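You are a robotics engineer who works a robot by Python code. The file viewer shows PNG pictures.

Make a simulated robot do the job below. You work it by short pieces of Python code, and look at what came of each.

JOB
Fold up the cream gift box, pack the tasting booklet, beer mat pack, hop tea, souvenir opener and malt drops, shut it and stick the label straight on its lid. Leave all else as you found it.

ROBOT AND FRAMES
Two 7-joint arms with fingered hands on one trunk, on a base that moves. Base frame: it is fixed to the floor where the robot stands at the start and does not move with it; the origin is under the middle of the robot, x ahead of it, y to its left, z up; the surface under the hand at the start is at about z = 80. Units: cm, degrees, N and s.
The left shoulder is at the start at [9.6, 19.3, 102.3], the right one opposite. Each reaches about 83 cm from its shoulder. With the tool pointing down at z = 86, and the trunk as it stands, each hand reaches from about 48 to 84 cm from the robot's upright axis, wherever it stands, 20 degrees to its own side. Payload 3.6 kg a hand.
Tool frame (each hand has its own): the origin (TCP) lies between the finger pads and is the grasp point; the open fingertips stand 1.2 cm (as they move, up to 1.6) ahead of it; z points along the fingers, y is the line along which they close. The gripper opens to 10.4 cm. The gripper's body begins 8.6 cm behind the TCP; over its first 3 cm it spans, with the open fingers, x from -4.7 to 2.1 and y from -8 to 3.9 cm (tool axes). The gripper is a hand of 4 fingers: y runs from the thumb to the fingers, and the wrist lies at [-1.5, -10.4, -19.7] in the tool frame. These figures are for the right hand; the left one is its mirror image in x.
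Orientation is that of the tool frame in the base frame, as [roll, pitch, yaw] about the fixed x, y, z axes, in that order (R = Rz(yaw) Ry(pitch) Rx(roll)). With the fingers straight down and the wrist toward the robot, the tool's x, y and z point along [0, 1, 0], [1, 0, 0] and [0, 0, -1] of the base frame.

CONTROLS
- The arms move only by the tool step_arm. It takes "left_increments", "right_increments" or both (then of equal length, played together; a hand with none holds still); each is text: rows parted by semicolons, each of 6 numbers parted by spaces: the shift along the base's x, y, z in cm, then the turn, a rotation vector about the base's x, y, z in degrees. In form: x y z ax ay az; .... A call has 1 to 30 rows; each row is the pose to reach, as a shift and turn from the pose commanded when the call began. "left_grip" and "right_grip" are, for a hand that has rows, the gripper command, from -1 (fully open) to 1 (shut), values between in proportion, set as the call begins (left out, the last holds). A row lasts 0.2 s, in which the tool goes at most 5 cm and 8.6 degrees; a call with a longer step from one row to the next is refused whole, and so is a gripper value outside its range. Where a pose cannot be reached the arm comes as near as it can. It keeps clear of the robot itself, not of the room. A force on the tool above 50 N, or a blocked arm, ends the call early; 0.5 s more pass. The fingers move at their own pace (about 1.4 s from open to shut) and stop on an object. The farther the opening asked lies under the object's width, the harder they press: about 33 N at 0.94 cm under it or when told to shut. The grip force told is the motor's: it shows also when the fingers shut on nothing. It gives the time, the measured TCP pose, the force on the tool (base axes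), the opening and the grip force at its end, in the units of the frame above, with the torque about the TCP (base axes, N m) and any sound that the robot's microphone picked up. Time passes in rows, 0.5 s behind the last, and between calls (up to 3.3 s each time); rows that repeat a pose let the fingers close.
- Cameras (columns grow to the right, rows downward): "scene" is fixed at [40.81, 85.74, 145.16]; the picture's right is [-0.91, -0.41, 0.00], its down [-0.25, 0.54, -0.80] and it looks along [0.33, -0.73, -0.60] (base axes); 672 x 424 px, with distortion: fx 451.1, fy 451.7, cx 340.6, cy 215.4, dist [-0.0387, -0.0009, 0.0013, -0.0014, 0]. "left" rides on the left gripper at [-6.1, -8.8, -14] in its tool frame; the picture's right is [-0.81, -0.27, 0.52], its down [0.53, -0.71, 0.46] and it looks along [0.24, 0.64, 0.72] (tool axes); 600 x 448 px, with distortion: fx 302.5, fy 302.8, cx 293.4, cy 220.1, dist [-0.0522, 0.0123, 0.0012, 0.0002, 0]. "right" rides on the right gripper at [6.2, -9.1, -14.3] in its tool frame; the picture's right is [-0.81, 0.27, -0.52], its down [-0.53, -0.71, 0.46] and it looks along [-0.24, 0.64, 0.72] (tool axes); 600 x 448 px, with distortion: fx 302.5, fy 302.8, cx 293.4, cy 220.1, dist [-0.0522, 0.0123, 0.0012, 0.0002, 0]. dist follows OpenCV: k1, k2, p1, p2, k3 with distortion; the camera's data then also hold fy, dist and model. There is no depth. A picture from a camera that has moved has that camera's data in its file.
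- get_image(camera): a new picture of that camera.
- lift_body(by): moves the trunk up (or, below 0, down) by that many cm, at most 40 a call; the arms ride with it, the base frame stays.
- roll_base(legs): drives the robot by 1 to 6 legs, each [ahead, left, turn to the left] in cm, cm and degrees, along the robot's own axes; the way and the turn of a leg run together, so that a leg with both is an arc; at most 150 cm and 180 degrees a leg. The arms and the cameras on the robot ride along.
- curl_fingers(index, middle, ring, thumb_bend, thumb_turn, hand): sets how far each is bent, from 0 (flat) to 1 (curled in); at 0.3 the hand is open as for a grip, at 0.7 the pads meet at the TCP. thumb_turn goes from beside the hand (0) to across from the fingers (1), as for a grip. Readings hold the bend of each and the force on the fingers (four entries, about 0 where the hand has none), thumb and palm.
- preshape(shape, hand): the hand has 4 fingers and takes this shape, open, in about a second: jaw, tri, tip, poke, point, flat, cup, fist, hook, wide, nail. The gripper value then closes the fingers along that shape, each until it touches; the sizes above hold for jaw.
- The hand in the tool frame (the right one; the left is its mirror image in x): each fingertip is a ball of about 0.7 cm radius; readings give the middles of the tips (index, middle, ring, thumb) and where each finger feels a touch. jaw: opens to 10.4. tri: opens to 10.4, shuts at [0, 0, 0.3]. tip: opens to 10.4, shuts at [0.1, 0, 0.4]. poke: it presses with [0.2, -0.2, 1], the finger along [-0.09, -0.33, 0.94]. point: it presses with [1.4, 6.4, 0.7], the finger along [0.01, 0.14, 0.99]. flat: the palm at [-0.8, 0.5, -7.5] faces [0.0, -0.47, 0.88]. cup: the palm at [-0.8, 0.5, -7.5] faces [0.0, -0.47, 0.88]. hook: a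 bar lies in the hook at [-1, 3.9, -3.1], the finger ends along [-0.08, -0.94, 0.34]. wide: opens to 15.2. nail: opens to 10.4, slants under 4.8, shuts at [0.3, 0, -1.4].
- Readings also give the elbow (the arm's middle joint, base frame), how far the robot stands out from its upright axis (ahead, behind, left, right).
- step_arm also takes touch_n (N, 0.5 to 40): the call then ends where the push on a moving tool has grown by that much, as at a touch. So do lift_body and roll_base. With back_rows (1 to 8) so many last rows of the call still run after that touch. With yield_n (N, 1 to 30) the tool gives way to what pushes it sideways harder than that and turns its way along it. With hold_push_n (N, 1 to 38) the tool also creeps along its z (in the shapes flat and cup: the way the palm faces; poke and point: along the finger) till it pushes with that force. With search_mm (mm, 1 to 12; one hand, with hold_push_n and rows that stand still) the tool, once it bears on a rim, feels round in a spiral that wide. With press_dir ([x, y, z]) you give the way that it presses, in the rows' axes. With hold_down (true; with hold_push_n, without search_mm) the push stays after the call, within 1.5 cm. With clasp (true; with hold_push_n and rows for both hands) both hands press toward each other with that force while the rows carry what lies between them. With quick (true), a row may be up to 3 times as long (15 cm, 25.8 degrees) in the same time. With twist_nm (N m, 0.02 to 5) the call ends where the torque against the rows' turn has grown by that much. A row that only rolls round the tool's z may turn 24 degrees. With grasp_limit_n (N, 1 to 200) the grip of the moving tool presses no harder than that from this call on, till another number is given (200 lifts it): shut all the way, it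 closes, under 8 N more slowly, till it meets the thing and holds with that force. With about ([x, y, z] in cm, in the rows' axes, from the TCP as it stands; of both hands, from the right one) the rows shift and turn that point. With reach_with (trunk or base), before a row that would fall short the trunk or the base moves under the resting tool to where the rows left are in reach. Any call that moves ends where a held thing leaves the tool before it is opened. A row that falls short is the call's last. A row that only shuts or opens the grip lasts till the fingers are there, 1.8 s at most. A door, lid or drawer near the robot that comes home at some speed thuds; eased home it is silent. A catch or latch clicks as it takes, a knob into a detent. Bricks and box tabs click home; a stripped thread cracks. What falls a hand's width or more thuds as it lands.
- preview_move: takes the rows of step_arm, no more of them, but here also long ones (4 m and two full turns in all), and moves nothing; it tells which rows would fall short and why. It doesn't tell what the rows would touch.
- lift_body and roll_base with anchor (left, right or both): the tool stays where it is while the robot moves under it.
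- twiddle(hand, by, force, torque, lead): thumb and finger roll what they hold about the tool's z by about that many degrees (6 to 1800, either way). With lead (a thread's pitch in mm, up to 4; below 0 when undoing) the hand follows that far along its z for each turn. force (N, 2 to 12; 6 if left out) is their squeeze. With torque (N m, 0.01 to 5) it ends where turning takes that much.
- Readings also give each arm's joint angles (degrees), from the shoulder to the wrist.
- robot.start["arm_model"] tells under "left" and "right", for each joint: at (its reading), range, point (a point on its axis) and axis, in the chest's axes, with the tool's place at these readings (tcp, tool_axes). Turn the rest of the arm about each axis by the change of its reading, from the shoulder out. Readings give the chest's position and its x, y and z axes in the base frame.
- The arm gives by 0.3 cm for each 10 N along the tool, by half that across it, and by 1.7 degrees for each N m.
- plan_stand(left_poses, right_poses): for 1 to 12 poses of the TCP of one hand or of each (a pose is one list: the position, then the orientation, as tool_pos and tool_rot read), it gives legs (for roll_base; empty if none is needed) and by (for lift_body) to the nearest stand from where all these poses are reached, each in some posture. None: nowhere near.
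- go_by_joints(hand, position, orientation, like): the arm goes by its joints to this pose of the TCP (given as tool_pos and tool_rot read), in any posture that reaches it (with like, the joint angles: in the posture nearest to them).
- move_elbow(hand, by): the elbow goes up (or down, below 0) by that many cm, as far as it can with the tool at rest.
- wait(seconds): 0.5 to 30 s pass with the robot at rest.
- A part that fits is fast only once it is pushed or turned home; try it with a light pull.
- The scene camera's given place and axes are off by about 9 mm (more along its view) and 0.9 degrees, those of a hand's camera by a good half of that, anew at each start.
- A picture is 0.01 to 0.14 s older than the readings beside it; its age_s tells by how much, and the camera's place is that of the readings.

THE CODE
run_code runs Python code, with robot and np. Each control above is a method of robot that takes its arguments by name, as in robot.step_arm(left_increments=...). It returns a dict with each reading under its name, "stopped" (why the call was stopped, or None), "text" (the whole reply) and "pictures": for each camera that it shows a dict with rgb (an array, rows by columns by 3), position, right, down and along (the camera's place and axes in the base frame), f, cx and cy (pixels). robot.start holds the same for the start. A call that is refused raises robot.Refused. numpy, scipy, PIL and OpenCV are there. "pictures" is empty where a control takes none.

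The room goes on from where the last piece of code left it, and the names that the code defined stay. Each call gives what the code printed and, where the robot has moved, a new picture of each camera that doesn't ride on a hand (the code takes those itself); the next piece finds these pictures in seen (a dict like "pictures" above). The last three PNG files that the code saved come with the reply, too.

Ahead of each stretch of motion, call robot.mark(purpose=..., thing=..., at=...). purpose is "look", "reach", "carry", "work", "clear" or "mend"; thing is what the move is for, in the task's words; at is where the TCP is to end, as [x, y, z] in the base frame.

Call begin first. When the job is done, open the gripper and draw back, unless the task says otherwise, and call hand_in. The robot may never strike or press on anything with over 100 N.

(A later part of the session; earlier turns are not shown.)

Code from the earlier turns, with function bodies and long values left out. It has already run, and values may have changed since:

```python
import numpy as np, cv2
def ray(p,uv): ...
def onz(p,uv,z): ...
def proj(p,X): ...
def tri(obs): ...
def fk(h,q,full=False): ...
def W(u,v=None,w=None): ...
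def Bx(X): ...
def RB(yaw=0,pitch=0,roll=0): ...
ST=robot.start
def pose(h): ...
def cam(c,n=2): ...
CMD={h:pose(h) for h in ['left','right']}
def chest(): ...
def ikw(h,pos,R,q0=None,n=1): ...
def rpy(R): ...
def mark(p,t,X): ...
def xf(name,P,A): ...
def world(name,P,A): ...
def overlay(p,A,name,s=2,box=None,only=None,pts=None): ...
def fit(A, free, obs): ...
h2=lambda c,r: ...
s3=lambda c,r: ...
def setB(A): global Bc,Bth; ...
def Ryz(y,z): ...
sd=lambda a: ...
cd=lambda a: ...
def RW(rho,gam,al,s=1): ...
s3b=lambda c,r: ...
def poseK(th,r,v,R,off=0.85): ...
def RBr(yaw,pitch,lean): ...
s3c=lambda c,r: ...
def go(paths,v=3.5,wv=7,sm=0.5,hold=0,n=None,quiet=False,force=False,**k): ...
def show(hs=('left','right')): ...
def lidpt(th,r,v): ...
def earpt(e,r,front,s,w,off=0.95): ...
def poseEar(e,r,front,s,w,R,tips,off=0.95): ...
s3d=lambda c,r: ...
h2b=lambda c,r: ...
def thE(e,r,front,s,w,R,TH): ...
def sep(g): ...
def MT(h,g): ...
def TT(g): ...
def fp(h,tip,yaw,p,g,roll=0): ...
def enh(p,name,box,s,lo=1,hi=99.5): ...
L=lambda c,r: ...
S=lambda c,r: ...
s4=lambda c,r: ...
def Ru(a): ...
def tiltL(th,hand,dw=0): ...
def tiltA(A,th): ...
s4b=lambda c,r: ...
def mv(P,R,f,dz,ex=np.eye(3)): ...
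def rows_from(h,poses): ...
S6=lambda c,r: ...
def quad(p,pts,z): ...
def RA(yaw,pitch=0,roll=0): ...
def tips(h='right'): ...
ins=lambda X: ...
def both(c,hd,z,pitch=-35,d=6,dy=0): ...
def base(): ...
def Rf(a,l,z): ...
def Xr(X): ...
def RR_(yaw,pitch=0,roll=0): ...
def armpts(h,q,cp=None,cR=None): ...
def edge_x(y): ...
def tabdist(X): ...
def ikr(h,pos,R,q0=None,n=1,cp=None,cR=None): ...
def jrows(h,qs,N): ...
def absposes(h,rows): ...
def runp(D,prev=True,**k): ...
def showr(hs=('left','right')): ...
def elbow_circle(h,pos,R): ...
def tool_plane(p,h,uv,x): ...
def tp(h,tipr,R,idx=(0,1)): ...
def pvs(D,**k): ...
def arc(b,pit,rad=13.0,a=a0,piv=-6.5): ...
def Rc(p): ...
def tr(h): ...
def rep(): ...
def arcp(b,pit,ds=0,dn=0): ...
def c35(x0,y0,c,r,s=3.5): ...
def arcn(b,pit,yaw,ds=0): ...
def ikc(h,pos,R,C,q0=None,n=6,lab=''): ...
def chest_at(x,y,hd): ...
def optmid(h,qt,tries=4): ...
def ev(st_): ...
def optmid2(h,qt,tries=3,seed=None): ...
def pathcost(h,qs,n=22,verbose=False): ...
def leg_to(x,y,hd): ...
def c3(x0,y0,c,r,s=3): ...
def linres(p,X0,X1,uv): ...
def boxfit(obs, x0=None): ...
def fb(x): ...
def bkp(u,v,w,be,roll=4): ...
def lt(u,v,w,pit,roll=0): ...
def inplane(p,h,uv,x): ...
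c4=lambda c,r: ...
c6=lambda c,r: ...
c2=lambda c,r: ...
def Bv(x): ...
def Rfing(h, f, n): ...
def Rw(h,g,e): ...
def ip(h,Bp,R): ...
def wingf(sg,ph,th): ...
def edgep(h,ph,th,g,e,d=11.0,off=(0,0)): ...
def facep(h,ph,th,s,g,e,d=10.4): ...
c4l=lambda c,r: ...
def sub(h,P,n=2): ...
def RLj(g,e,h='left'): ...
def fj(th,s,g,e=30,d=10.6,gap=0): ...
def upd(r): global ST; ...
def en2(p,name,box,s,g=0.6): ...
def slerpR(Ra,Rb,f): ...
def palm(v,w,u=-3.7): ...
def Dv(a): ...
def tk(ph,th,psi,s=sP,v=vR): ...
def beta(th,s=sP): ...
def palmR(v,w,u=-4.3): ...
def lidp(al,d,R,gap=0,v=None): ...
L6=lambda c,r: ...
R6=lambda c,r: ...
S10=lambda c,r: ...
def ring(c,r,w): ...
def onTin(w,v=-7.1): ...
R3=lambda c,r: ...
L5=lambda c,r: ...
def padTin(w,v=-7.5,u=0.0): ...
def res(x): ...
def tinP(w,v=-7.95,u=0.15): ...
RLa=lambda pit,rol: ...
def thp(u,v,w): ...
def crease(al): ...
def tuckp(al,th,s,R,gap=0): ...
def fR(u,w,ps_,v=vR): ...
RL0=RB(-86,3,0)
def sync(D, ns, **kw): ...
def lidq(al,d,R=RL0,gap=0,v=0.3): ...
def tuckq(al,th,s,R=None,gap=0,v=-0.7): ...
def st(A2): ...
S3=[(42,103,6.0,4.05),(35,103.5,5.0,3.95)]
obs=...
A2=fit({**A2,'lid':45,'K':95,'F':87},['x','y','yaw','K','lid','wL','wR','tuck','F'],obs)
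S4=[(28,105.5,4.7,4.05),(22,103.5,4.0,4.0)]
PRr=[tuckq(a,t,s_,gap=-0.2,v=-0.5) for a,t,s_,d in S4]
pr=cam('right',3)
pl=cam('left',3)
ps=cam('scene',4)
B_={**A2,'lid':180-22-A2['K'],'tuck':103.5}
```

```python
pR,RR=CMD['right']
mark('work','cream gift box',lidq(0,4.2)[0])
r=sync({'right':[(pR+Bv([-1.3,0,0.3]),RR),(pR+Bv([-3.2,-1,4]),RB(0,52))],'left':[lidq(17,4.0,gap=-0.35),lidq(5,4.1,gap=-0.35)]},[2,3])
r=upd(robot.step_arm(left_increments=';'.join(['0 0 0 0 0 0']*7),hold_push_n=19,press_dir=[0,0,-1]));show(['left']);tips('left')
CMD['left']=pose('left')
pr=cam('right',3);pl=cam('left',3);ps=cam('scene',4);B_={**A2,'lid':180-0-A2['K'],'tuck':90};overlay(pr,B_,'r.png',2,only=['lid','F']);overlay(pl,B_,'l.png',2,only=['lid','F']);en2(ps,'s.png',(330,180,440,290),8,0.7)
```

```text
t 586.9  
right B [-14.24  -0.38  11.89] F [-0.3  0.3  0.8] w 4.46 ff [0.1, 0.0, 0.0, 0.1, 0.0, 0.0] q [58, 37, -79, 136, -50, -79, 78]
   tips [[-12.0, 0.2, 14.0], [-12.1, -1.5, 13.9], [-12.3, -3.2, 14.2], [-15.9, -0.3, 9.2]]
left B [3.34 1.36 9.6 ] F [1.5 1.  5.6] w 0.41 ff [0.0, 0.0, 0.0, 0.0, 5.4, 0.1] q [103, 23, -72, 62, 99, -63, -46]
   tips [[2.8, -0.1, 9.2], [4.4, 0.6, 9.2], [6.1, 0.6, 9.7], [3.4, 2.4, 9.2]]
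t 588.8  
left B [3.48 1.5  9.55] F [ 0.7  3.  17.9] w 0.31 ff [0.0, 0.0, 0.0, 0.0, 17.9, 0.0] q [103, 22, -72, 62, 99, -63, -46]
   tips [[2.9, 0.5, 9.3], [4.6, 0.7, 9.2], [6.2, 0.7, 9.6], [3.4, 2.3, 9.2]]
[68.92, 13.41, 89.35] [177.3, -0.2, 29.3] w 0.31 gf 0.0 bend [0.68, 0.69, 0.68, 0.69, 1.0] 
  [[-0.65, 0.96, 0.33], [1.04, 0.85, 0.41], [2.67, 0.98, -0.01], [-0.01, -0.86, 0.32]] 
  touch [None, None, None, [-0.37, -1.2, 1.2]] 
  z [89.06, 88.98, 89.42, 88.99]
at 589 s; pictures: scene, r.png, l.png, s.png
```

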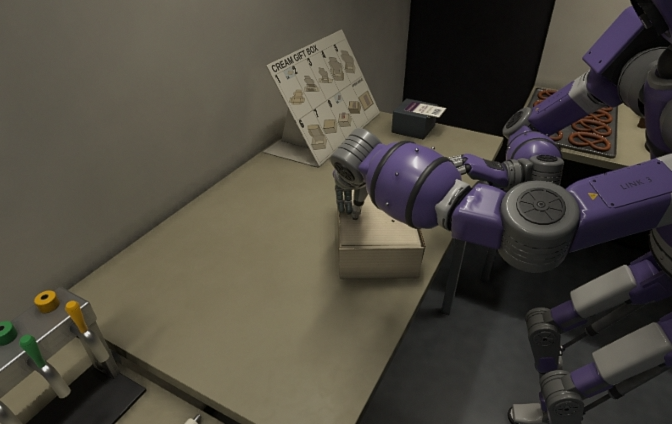

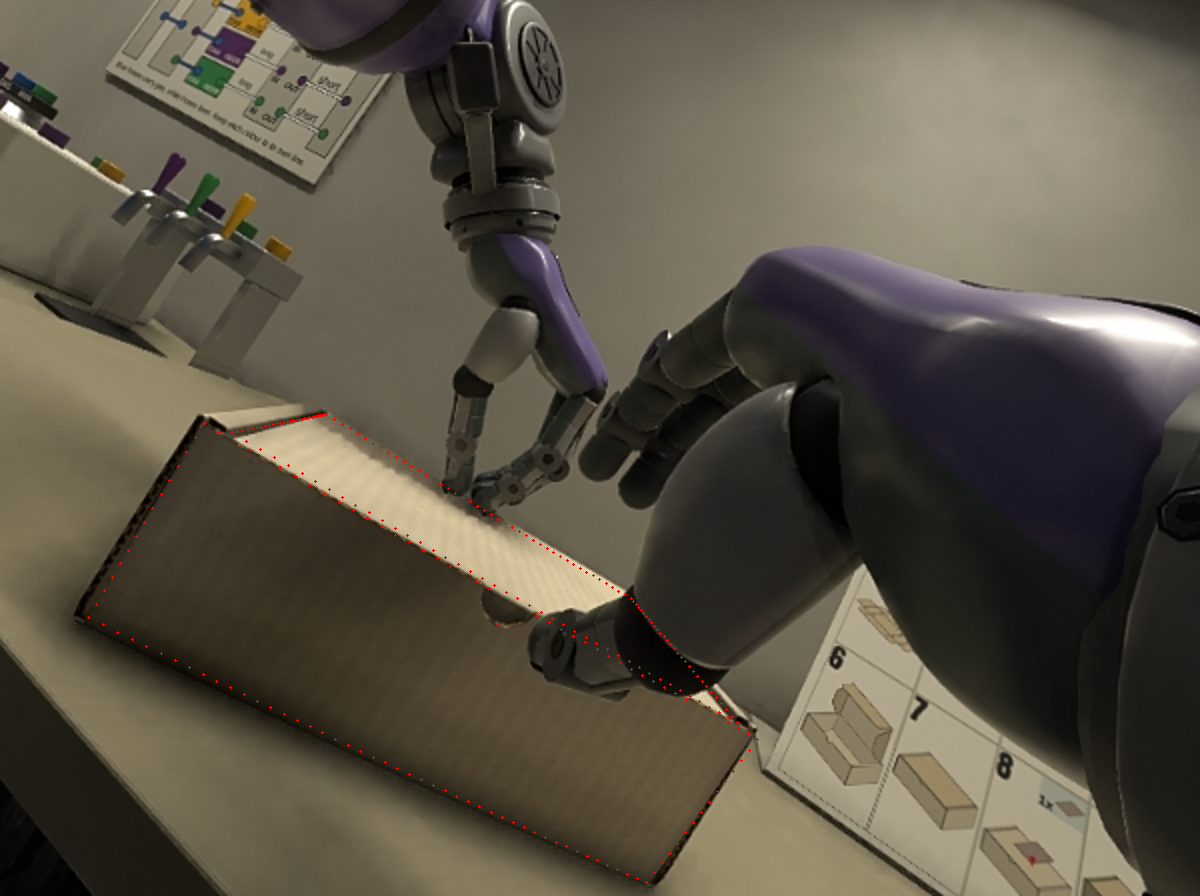

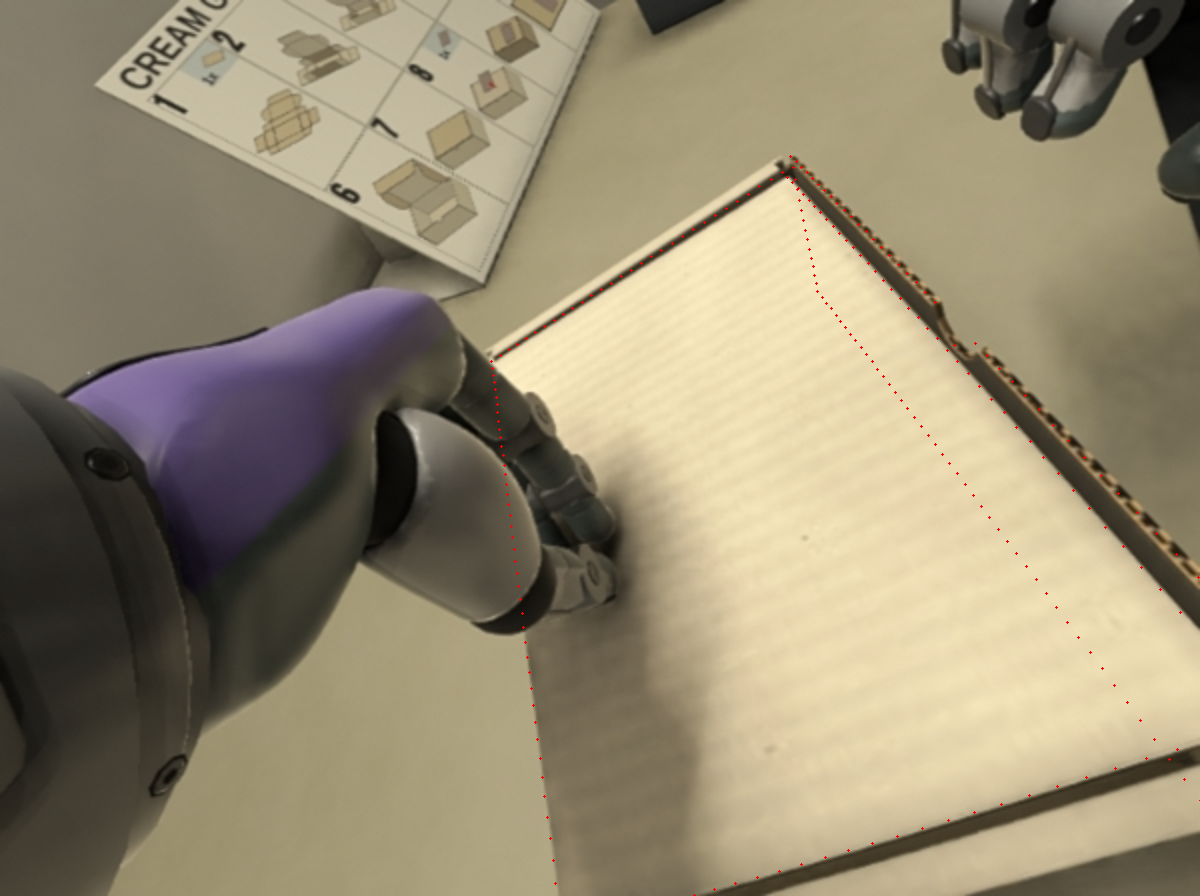

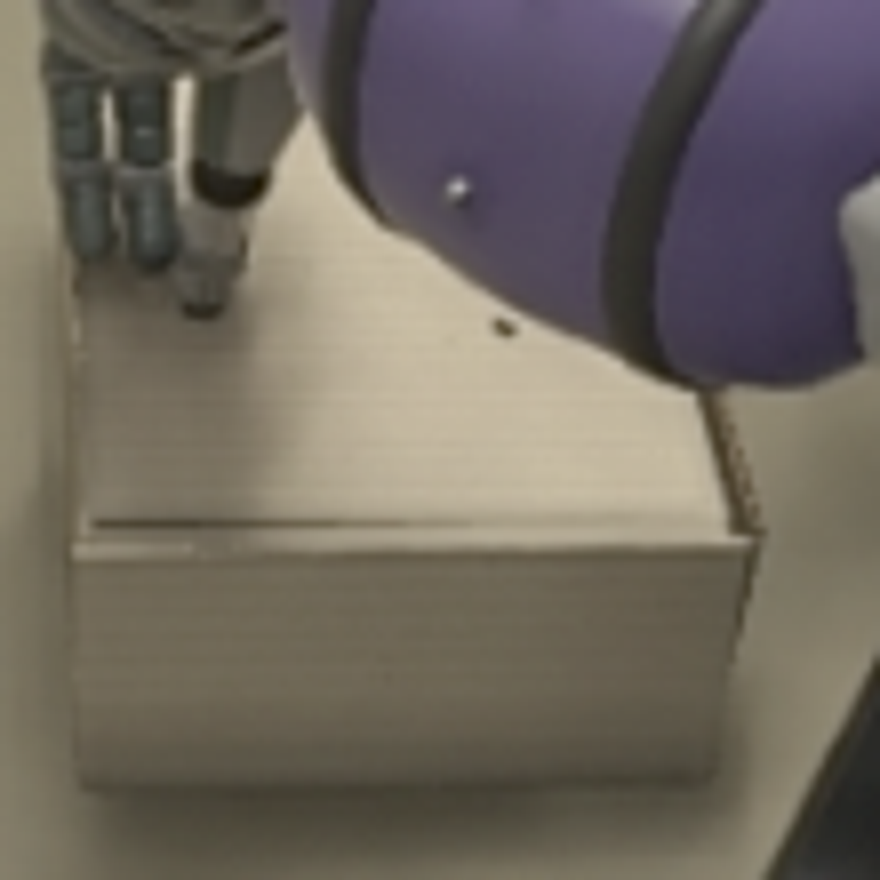

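```python
ps=cam('scene',6)
en2(ps,'s.png',(385,90,455,145),12,0.8);en2(pl,'l.png',(180,0,310,100),8,0.8);en2(pr,'r.png',(380,300,600,448),5,0.7)
PRr=[(np.array([57,-6,92.]),RA(14,60)),(np.array([60.5,-20,91.5]),RA(-2,66)),(np.array([59,-34,90.5]),RA(-16,70)),(np.array([56.5,-42.5,90.3]),RA(-22,70))]
print(pvs({'right':PRr}))
q=ST['right_joint angles']
for p in PRr+[(np.array([65.3,-47.2,88]),RA(-22,72))]:
    q=ikw('right',p[0],p[1],q);cp,cR=chest();pts=(cR@fk('right',q,True)[2].T).T+cp;print('   elbow',pts[3].round(0),'wrist',pts[5].round(0))
```

```text
ok
right q [ 20.  36. -40. 135. -69. -55.  80.] err 0.01 margin 9 elbowB [-59. -28.   9.] wristB [-38.  -8.  13.]
   elbow [ 25. -39.  89.] wrist [ 36. -13.  93.]
right q [  2.  31. -12. 131. -83. -46.  95.] err 0.0 margin 13 elbowB [-66. -25.  10.] wristB [-39. -16.  10.]
   elbow [ 17. -40.  90.] wrist [ 38. -21.  90.]
right q [-11.  32.   4. 126. -91. -53. 113.] err 0.0 margin 18 elbowB [-72. -25.  14.] wristB [-43. -24.   8.]
   elbow [ 13. -43.  94.] wrist [ 37. -29.  87.]
right q [-20.  28.  18. 123. -93. -49. 123.] err 0.0 margin 21 elbowB [-75. -24.  16.] wristB [-48. -29.   7.]
   elbow [  9. -43.  96.] wrist [ 35. -36.  87.]
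right q [ -5.  42.  11. 102. -90. -52. 132.] err 0.0 margin 40 elbowB [-68. -30.  15.] wristB [-42. -37.   4.]
   elbow [ 18. -46.  95.] wrist [ 44. -40.  84.]
at 589 s; pictures: scene, s.png, l.png, r.png
```

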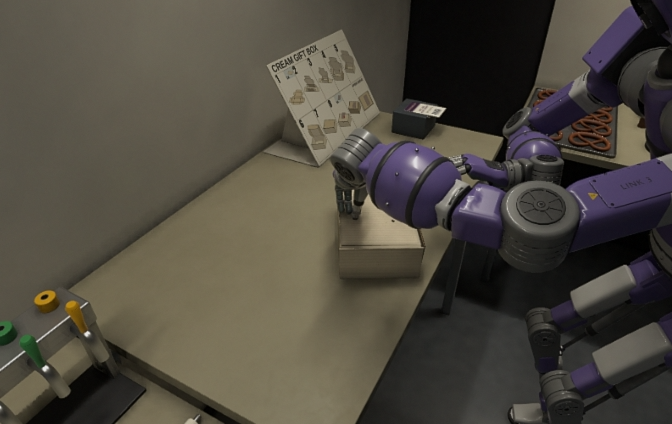

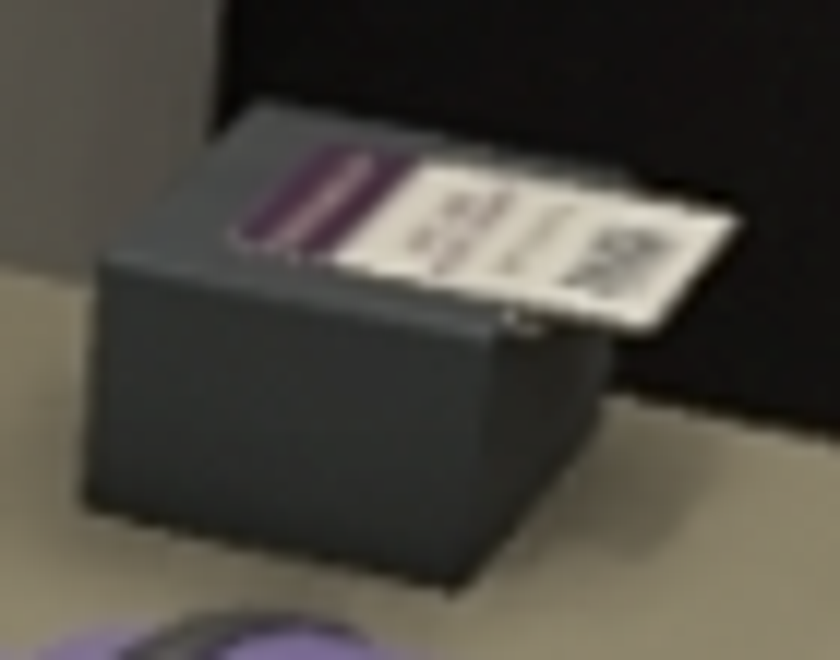

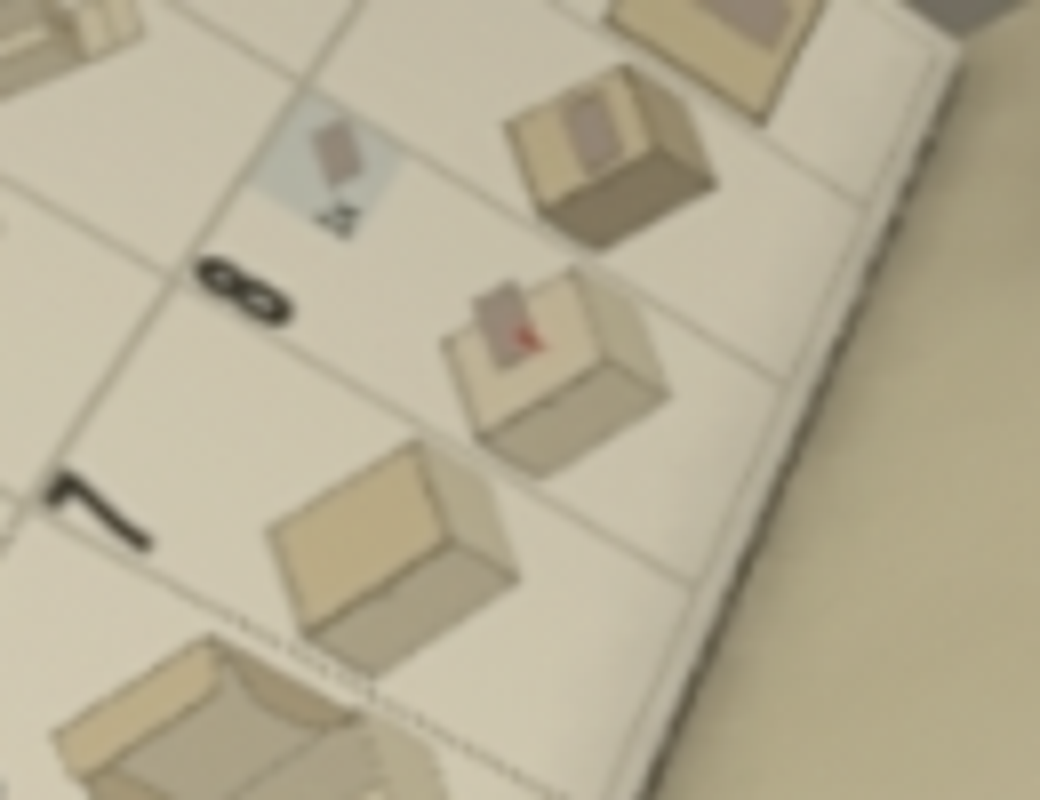

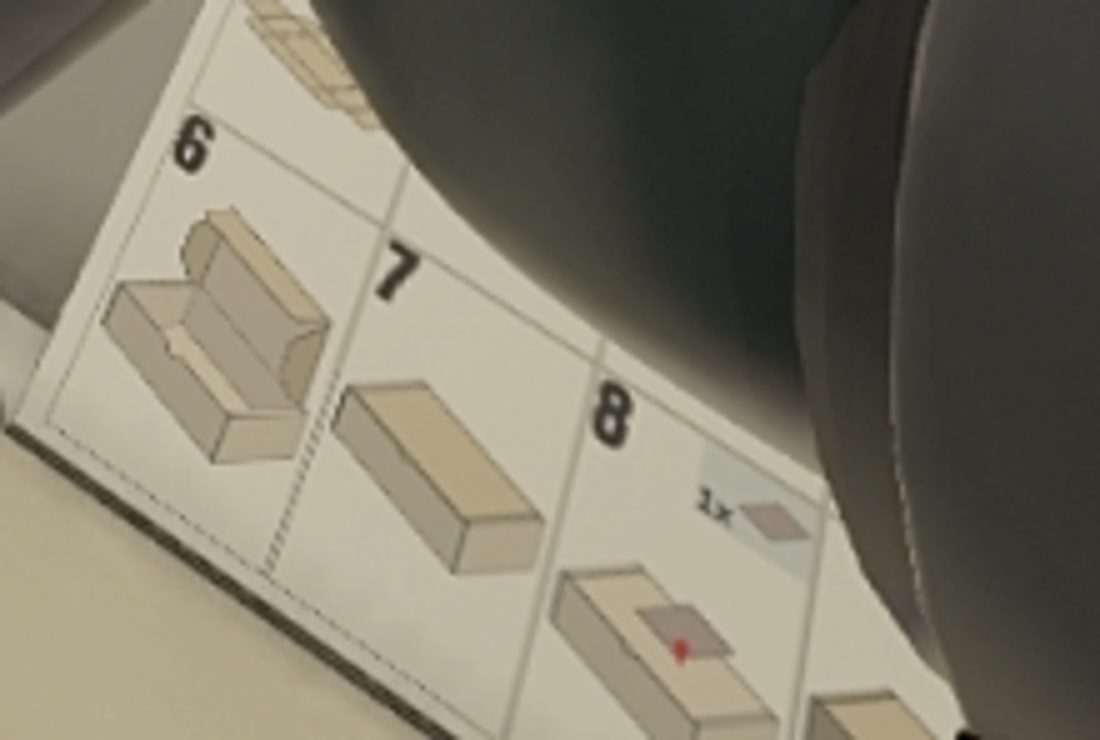

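```python
pL,RLn=pose('left');CMD['left']=(pL+[0,0,-0.75],RL0)
PRr=[(np.array([57,-6,92.]),RA(14,60)),(np.array([60.5,-20,91.5]),RA(-2,66)),(np.array([60,-33,90.8]),RA(-15,68)),(np.array([58,-42,90.3]),RA(-20,69))]
PLl=[(pL+[0,0,0.6],RL0,0.35),(W(4.5,3,17),RL0,1.2)]
mark('reach','label',PRr[-1][0])
r=go({'right':PRr,'left':PLl},v=3.8,wv=6,sm=0.6)
pr=cam('right',3);pl=cam('left',3);ps=cam('scene',4);overlay(pr,None,'r.png',2,pts=[[64.3,-43.3,88],[63.8,-51,88],[75.1,-51,88],[75.6,-44.1,88]]);overlay(pl,B_,'l.png',2,only=['lid','F']);en2(ps,'s.png',(330,180,440,290),8,0.7)
```

```text
t 592.0  
right B [-29.98 -43.92  10.38] F [ 0.3  0.7 -0.3] w 4.46 ff [0.1, 0.1, 0.0, 0.1, 0.0, 0.1] q [32, 88, -73, 123, -61, -108, 138]
   tips [[-28.5, -44.5, 13.0], [-29.7, -45.7, 12.9], [-31.1, -46.7, 13.2], [-30.5, -43.3, 7.4]]
left B [ 4.39  2.84 16.59] F [-0.2  0.5 -0.4] w 0.3 ff [0.0, 0.1, 0.1, 0.0, 0.0, 0.0] q [109, 23, -68, 61, 100, -71, -44]
   tips [[3.8, 1.8, 16.3], [5.5, 2.0, 16.2], [7.1, 2.1, 16.7], [4.4, 3.9, 16.3]]
at 592 s; pictures: scene, r.png, l.png, s.png
```

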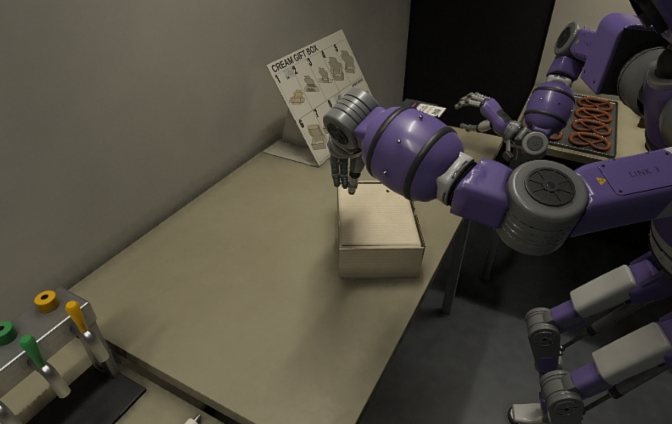

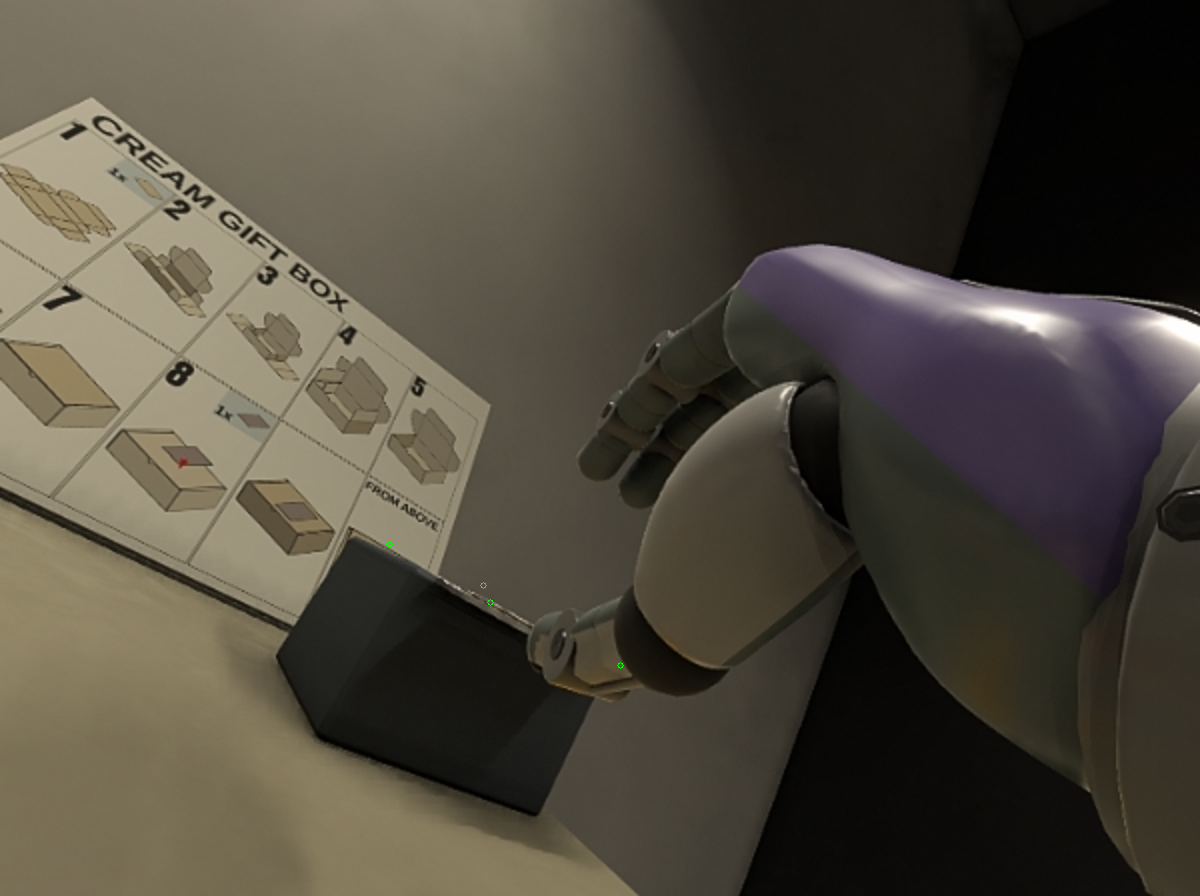

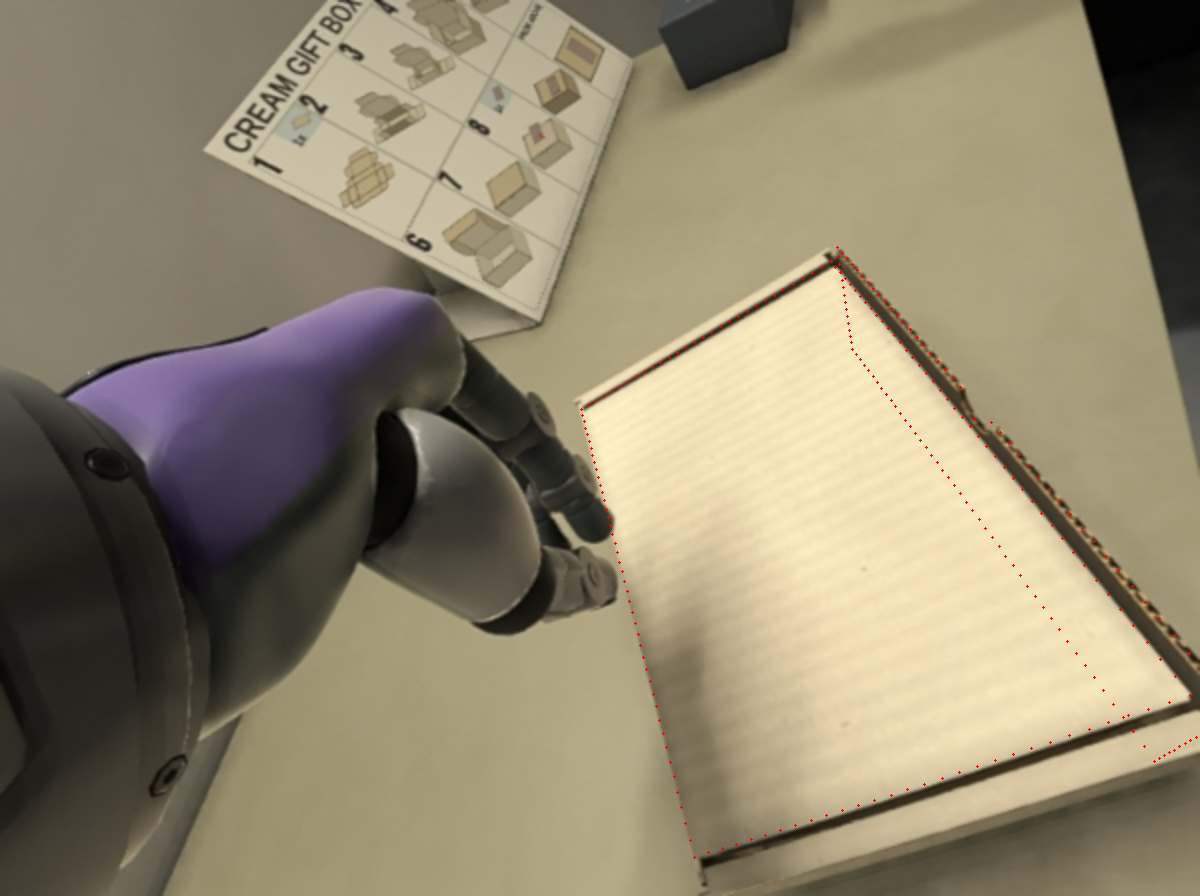

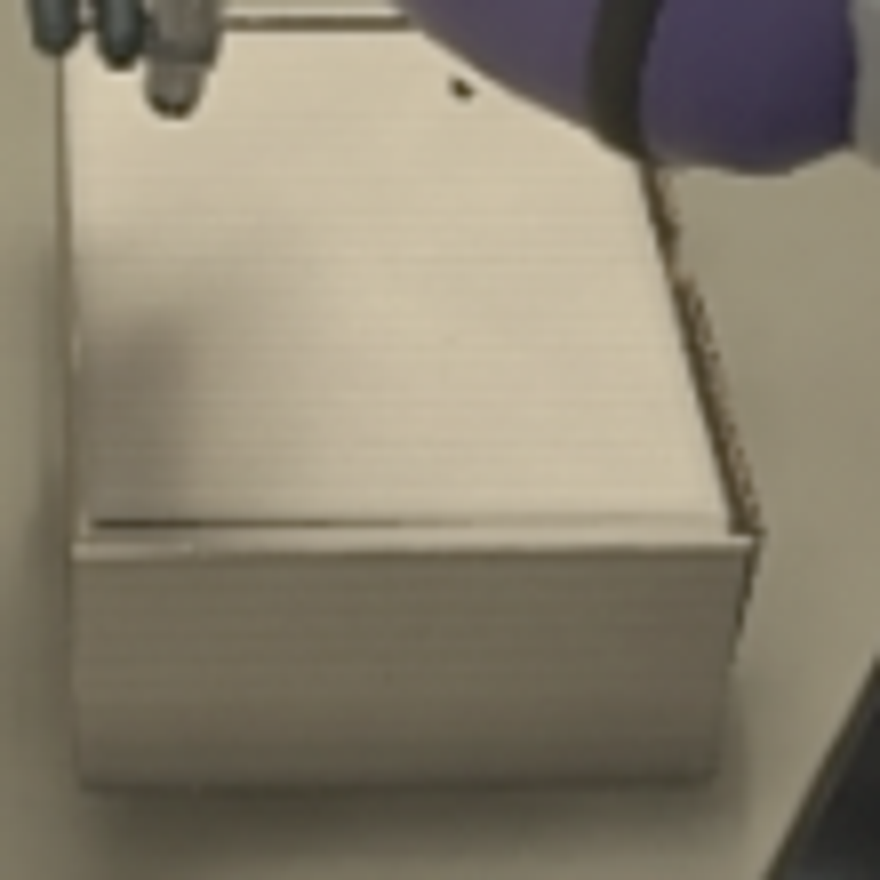

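```python
pr=cam('right',6);pl=cam('left',6)
en2(pr,'r.png',(160,250,310,340),8,0.5);en2(pr,'r2.png',(45,200,185,290),8,0.8);en2(pl,'l.png',(255,5,315,65),16,0.9)
print(pr['position'],ST['right_elbow'])
```

```text
[ 44.78292117 -31.15616901  86.82733122] [32.08, -52.16, 111.48]
at 592 s; pictures: r.png, r2.png, l.png
```

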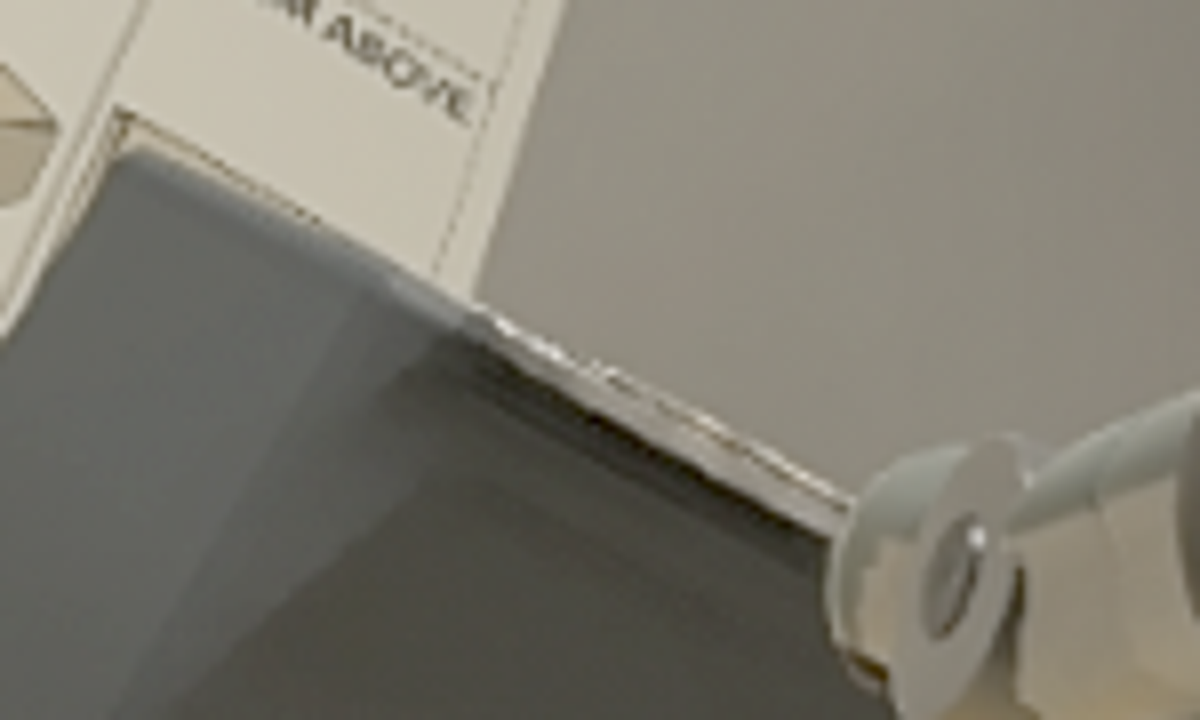

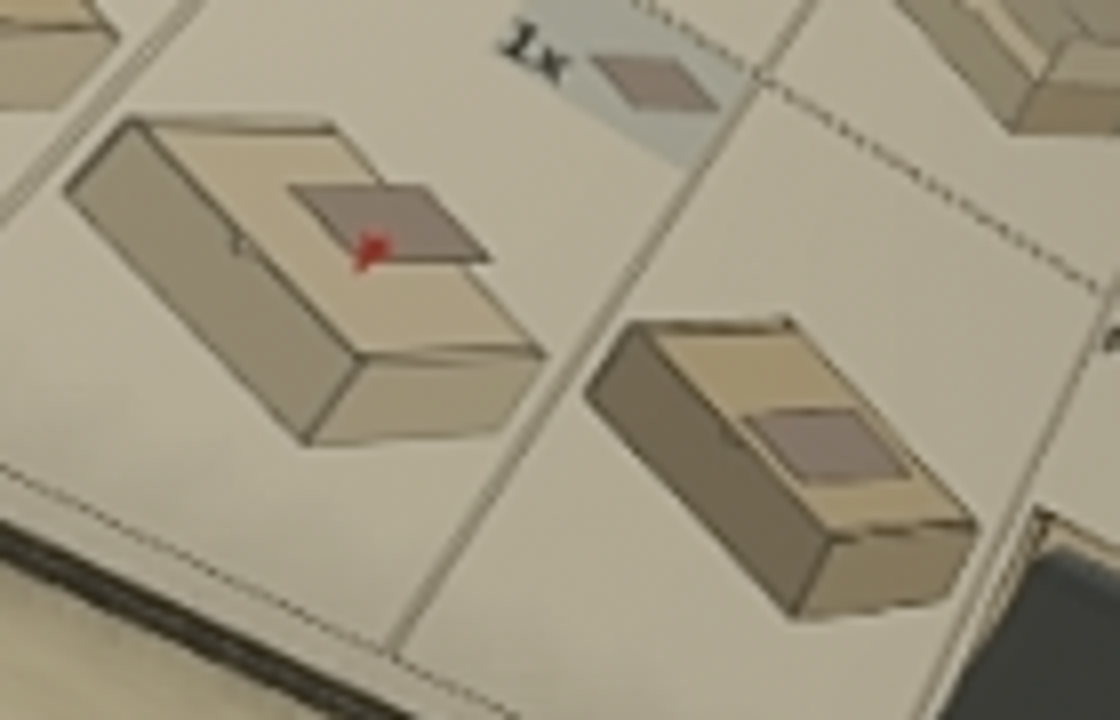

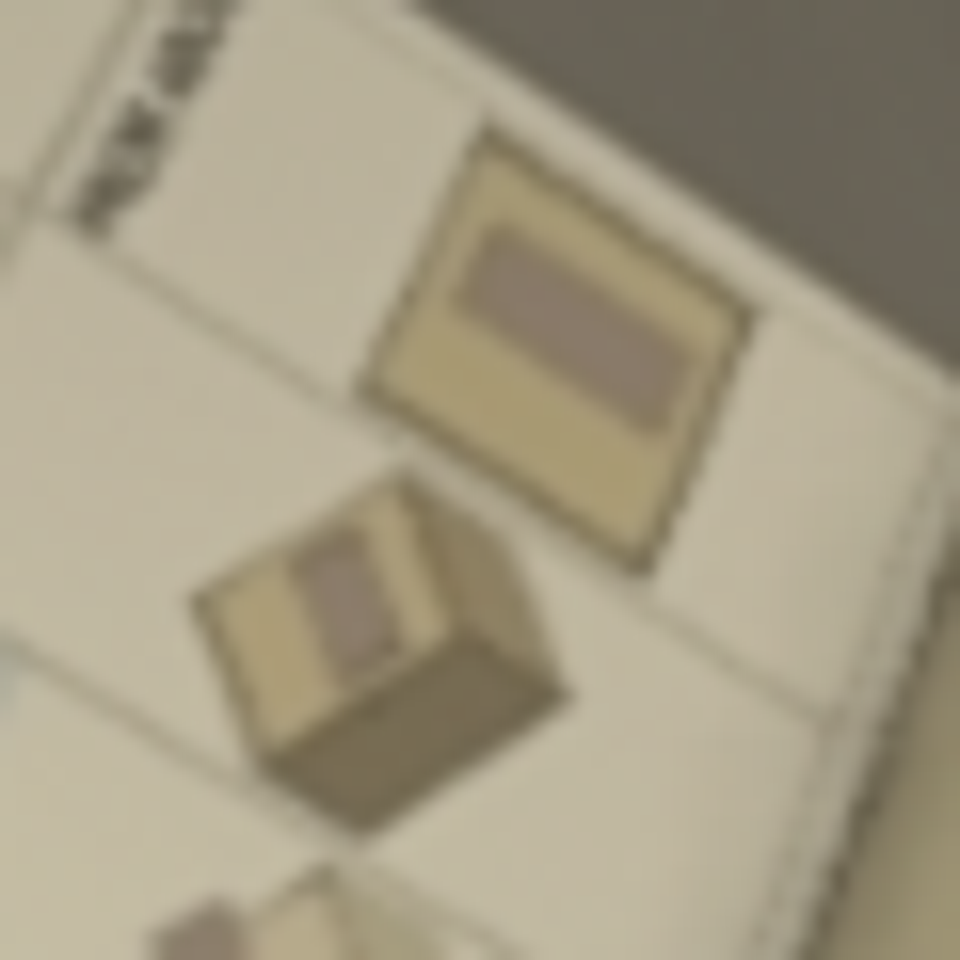

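```python
Hm=cv2.getPerspectiveTransform(np.float32([[487,125],[755,313],[645,575],[360,385]]),np.float32([[8.1,-12.1],[-8.1,-12.1],[-8.1,12.1],[8.1,12.1]]))
q_=cv2.perspectiveTransform(np.float32([[[492,218],[700,355],[660,440],[452,298]]]),Hm)[0];print(q_.round(1),q_.mean(0).round(2))
Hm=cv2.getPerspectiveTransform(np.float32([[792,320],[978,524],[832,540],[634,324]]),np.float32([[8.1,12.1],[8.1,-12.1],[-8.1,-12.1],[-8.1,12.1]]))
q_=cv2.perspectiveTransform(np.float32([[[742,413],[852,408],[914,478],[803,486]]]),Hm)[0];print(q_.round(1),q_.mean(0).round(2))
S12=lambda c,r:c3(385,90,c,r,12);R8=lambda c,r:c3(160,250,c,r,8)
X,e=tri([(ps,S12(648,332)),(pr,R8(600,368))]);print('near-left',X.round(2),e)
for nm,a,b in (('disp top FL',(497,335),(385,275)),('disp top BL',(100,262),(128,150))):
    X,e=tri([(ps,S12(*a)),(pr,R8(*b))]);print(nm,X.round(2),e)
X,e=tri([(ps,S12(455,592)),(pr,c2(318,737))]);print('foot FL',X.round(2),e,onz(pr,c2(318,737),79.9).round(2),onz(pr,c2(540,815),79.9).round(2),onz(pr,c2(277,658),79.9).round(2))
for z in (87.6,88.0): print(z,[onz(ps,S12(*a),z)[0].round(1).tolist() for a in ((648,332),(742,217),(325,143),(235,240))])
for x in (64,65): 
    d=ray(pr,R8(600,368))[0];t=(x-pr['position'][0])/d[0];print((pr['position']+t*d).round(2))
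    d=ray(pr,R8(850,503))[0];t=(x-pr['position'][0])/d[0];print((pr['position']+t*d).round(2))
```

```text
[[ 5.9 -5.6]
 [-6.3 -6.2]
 [-6.2  2. ]
 [ 6.   1.9]] [-0.15 -1.97]
[[-5.6  2. ]
 [ 6.   1.8]
 [ 5.8 -6.4]
 [-6.1 -6.2]] [ 0.   -2.19]
near-left [ 64.54 -43.19  87.7 ] [array([-0.3,  0.5]), array([ 1.9, -1.1])]
disp top FL [ 68.14 -42.5   87.41] [array([ 0. , -0.1]), array([-0.2,  0.1])]
disp top BL [ 78.87 -43.28  87.29] [array([ 0.2, -0.5]), array([-1.2,  0.7])]
foot FL [ 68.47 -42.74  80.16] [array([ 0.1, -0.5]), array([-1.7,  1.4])] [[ 69.88 -43.49  79.9 ]] [[ 69.62 -56.43  79.9 ]] [[ 80.89 -44.25  79.9 ]]
87.6 [[64.6, -43.8, 87.6], [64.0, -52.0, 87.6], [75.5, -52.3, 87.6], [75.8, -45.0, 87.6]]
88.0 [[64.4, -42.9, 88.0], [63.8, -51.1, 88.0], [75.2, -51.4, 88.0], [75.6, -44.1, 88.0]]
[ 64.   -42.77  87.54]
[ 64.   -45.95  87.62]
[ 65.   -43.38  87.58]
[ 65.   -46.72  87.66]
at 592 s; pictures: none, as the robot has not moved
```

```python
pR=robot.get_image(camera='right')['pictures']['right']
pS=robot.get_image(camera='scene')['pictures']['scene']
pL=robot.get_image(camera='left')['pictures']['left']
from PIL import Image
for n,p in (('r',pR),('s',pS),('l',pL)):
    im=Image.fromarray(p['rgb']); im=im.resize((im.width*2,im.height*2),Image.LANCZOS); im.save(n+'.png')
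print(CMD)
```

```text
{'left': (array([69.20819817, 15.19748032, 96.8       ]), array([[ 8.73122915e-01,  4.86832026e-01,  2.55137854e-02],
       [ 4.87500128e-01, -8.71926331e-01, -4.56957227e-02],
       [ 1.16209167e-17,  5.23359562e-02, -9.98629535e-01]])), 'right': (array([ 58. , -42. ,  90.3]), array([[ 3.42020143e-01,  3.36755718e-01,  8.77278638e-01],
       [ 9.39692621e-01, -1.22569057e-01, -3.19303311e-01],
       [ 2.07296497e-16,  9.33580426e-01, -3.58367950e-01]]))}
at 592 s; pictures: r.png, s.png, l.png
```

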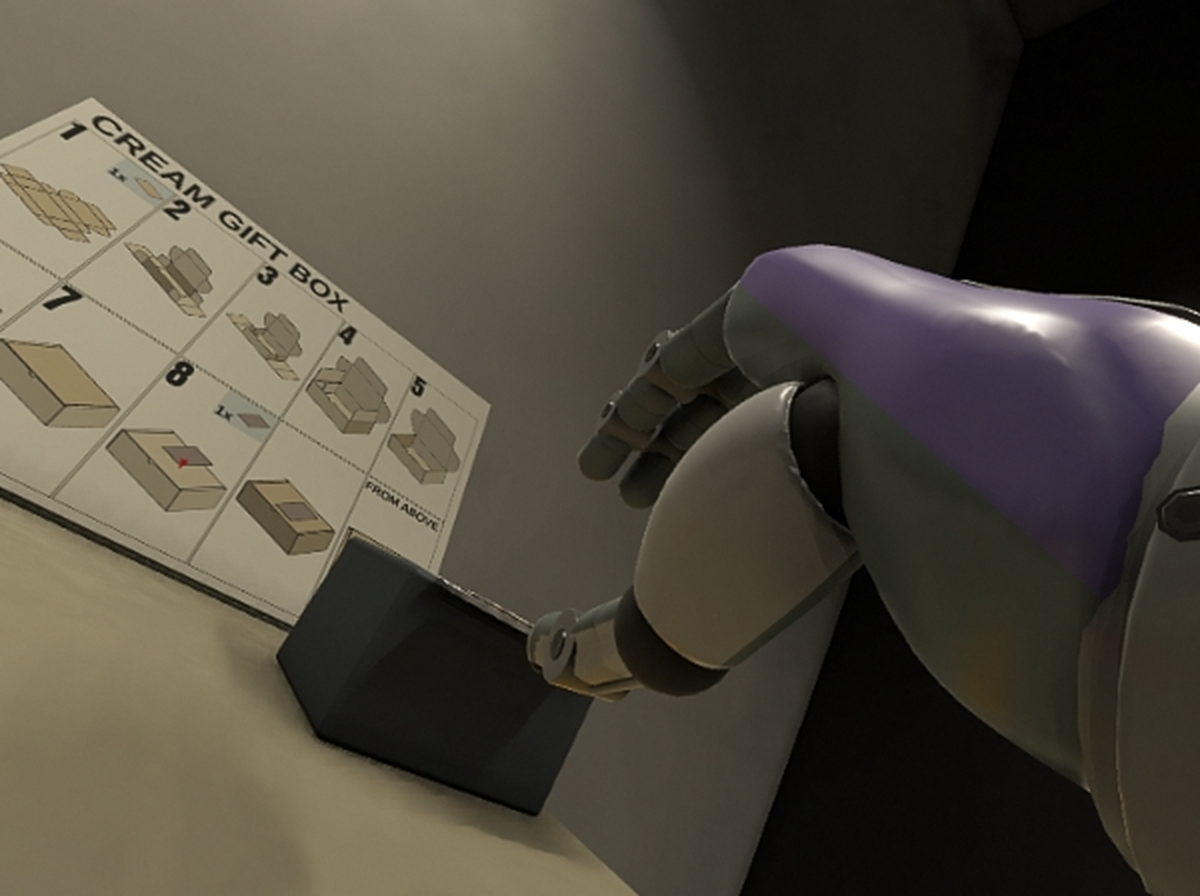

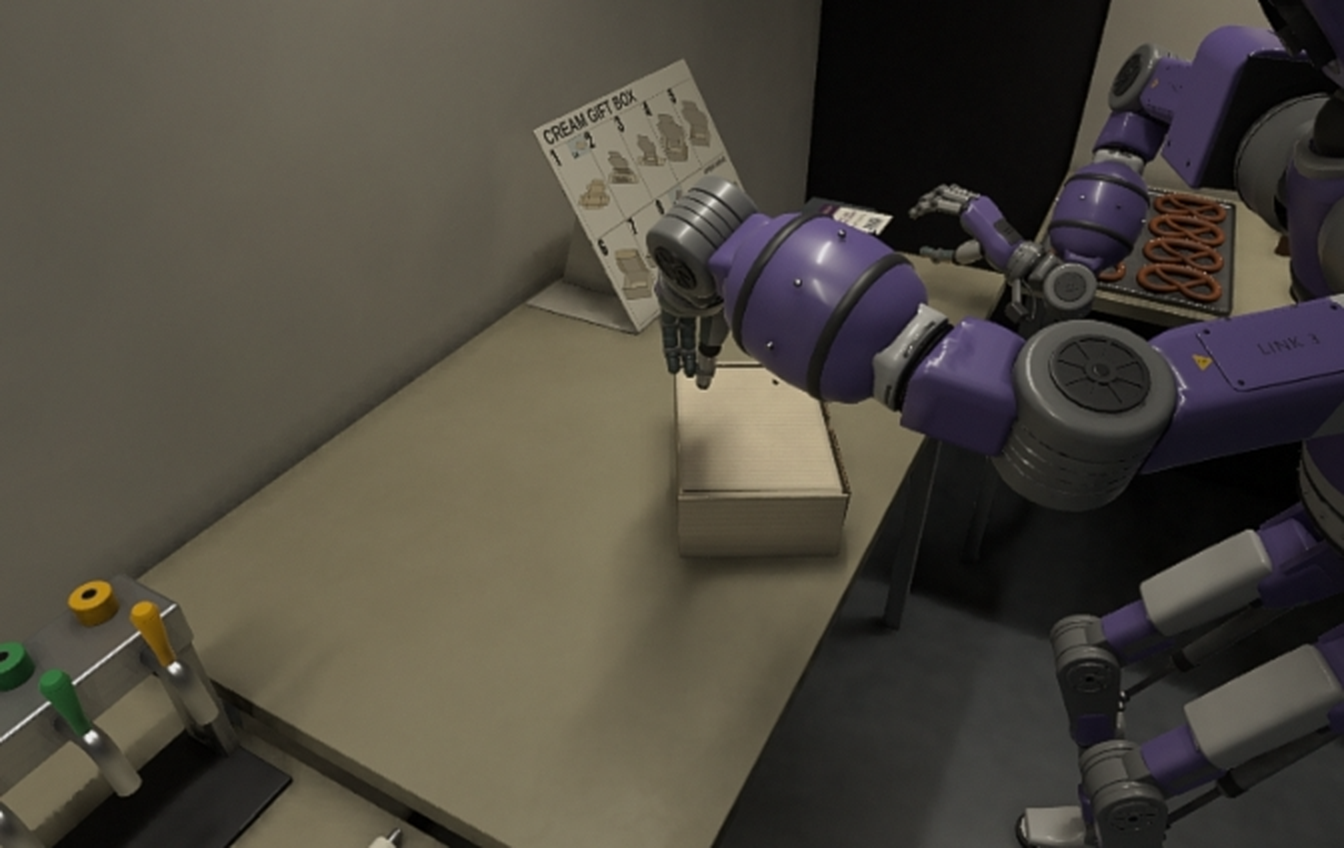

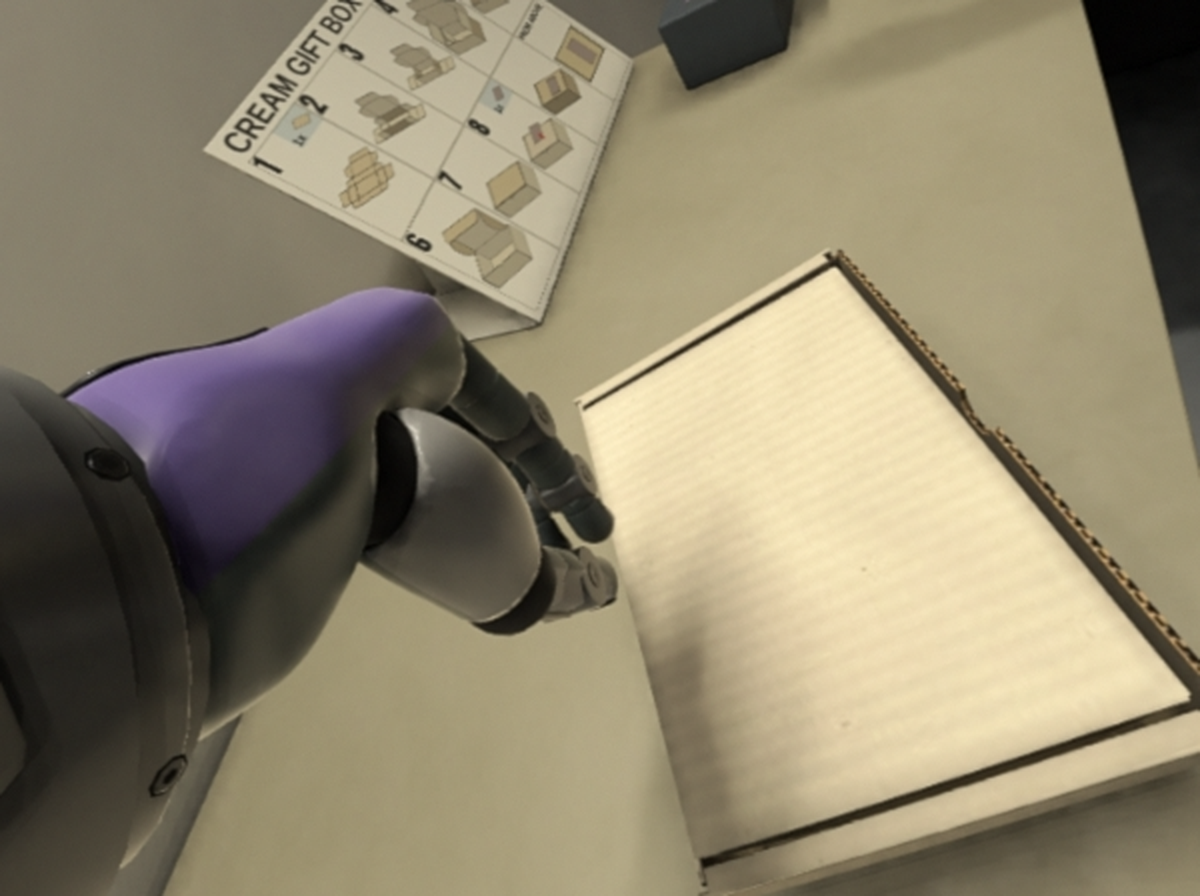

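```python
show()
LC=np.array([[64.5,-43.3,87.65],[63.9,-51.3,87.65],[75.4,-51.7,87.65],[75.7,-44.5,87.65]])
for p in (pR,pS):
    print([np.round(proj(p,x),1) for x in LC], np.round(p['position'],2))
en2(pR,'r.png',(190,240,350,380),6,0.6)
en2(pS,'s.png',(390,70,510,160),8,0.8)
```

```text
t 592.0  
left B [ 4.39  2.84 16.59] F [-0.2  0.5 -0.4] w 0.3 ff [0.0, 0.1, 0.1, 0.0, 0.0, 0.0] q [109, 23, -68, 61, 100, -71, -44]
   tips [[3.8, 1.8, 16.3], [5.5, 2.0, 16.2], [7.1, 2.1, 16.7], [4.4, 3.9, 16.3]]
right B [-29.98 -43.92  10.38] F [ 0.3  0.7 -0.3] w 4.46 ff [0.1, 0.1, 0.0, 0.1, 0.0, 0.1] q [32, 88, -73, 123, -61, -108, 138]
   tips [[-28.5, -44.5, 13.0], [-29.7, -45.7, 12.9], [-31.1, -46.7, 13.2], [-30.5, -43.3, 7.4]]
[array([[236.1, 300.5]]), array([[306.3, 340.1]]), array([[243.9, 308.7]]), array([[193.8, 280.4]])] [ 44.38 -30.59  86.99]
[array([[445.2, 117.5]]), array([[453.1, 108.3]]), array([[418.4, 101.7]]), array([[411. , 109.7]])] [ 40.81  85.74 145.16]
at 592 s; pictures: r.png, s.png
```

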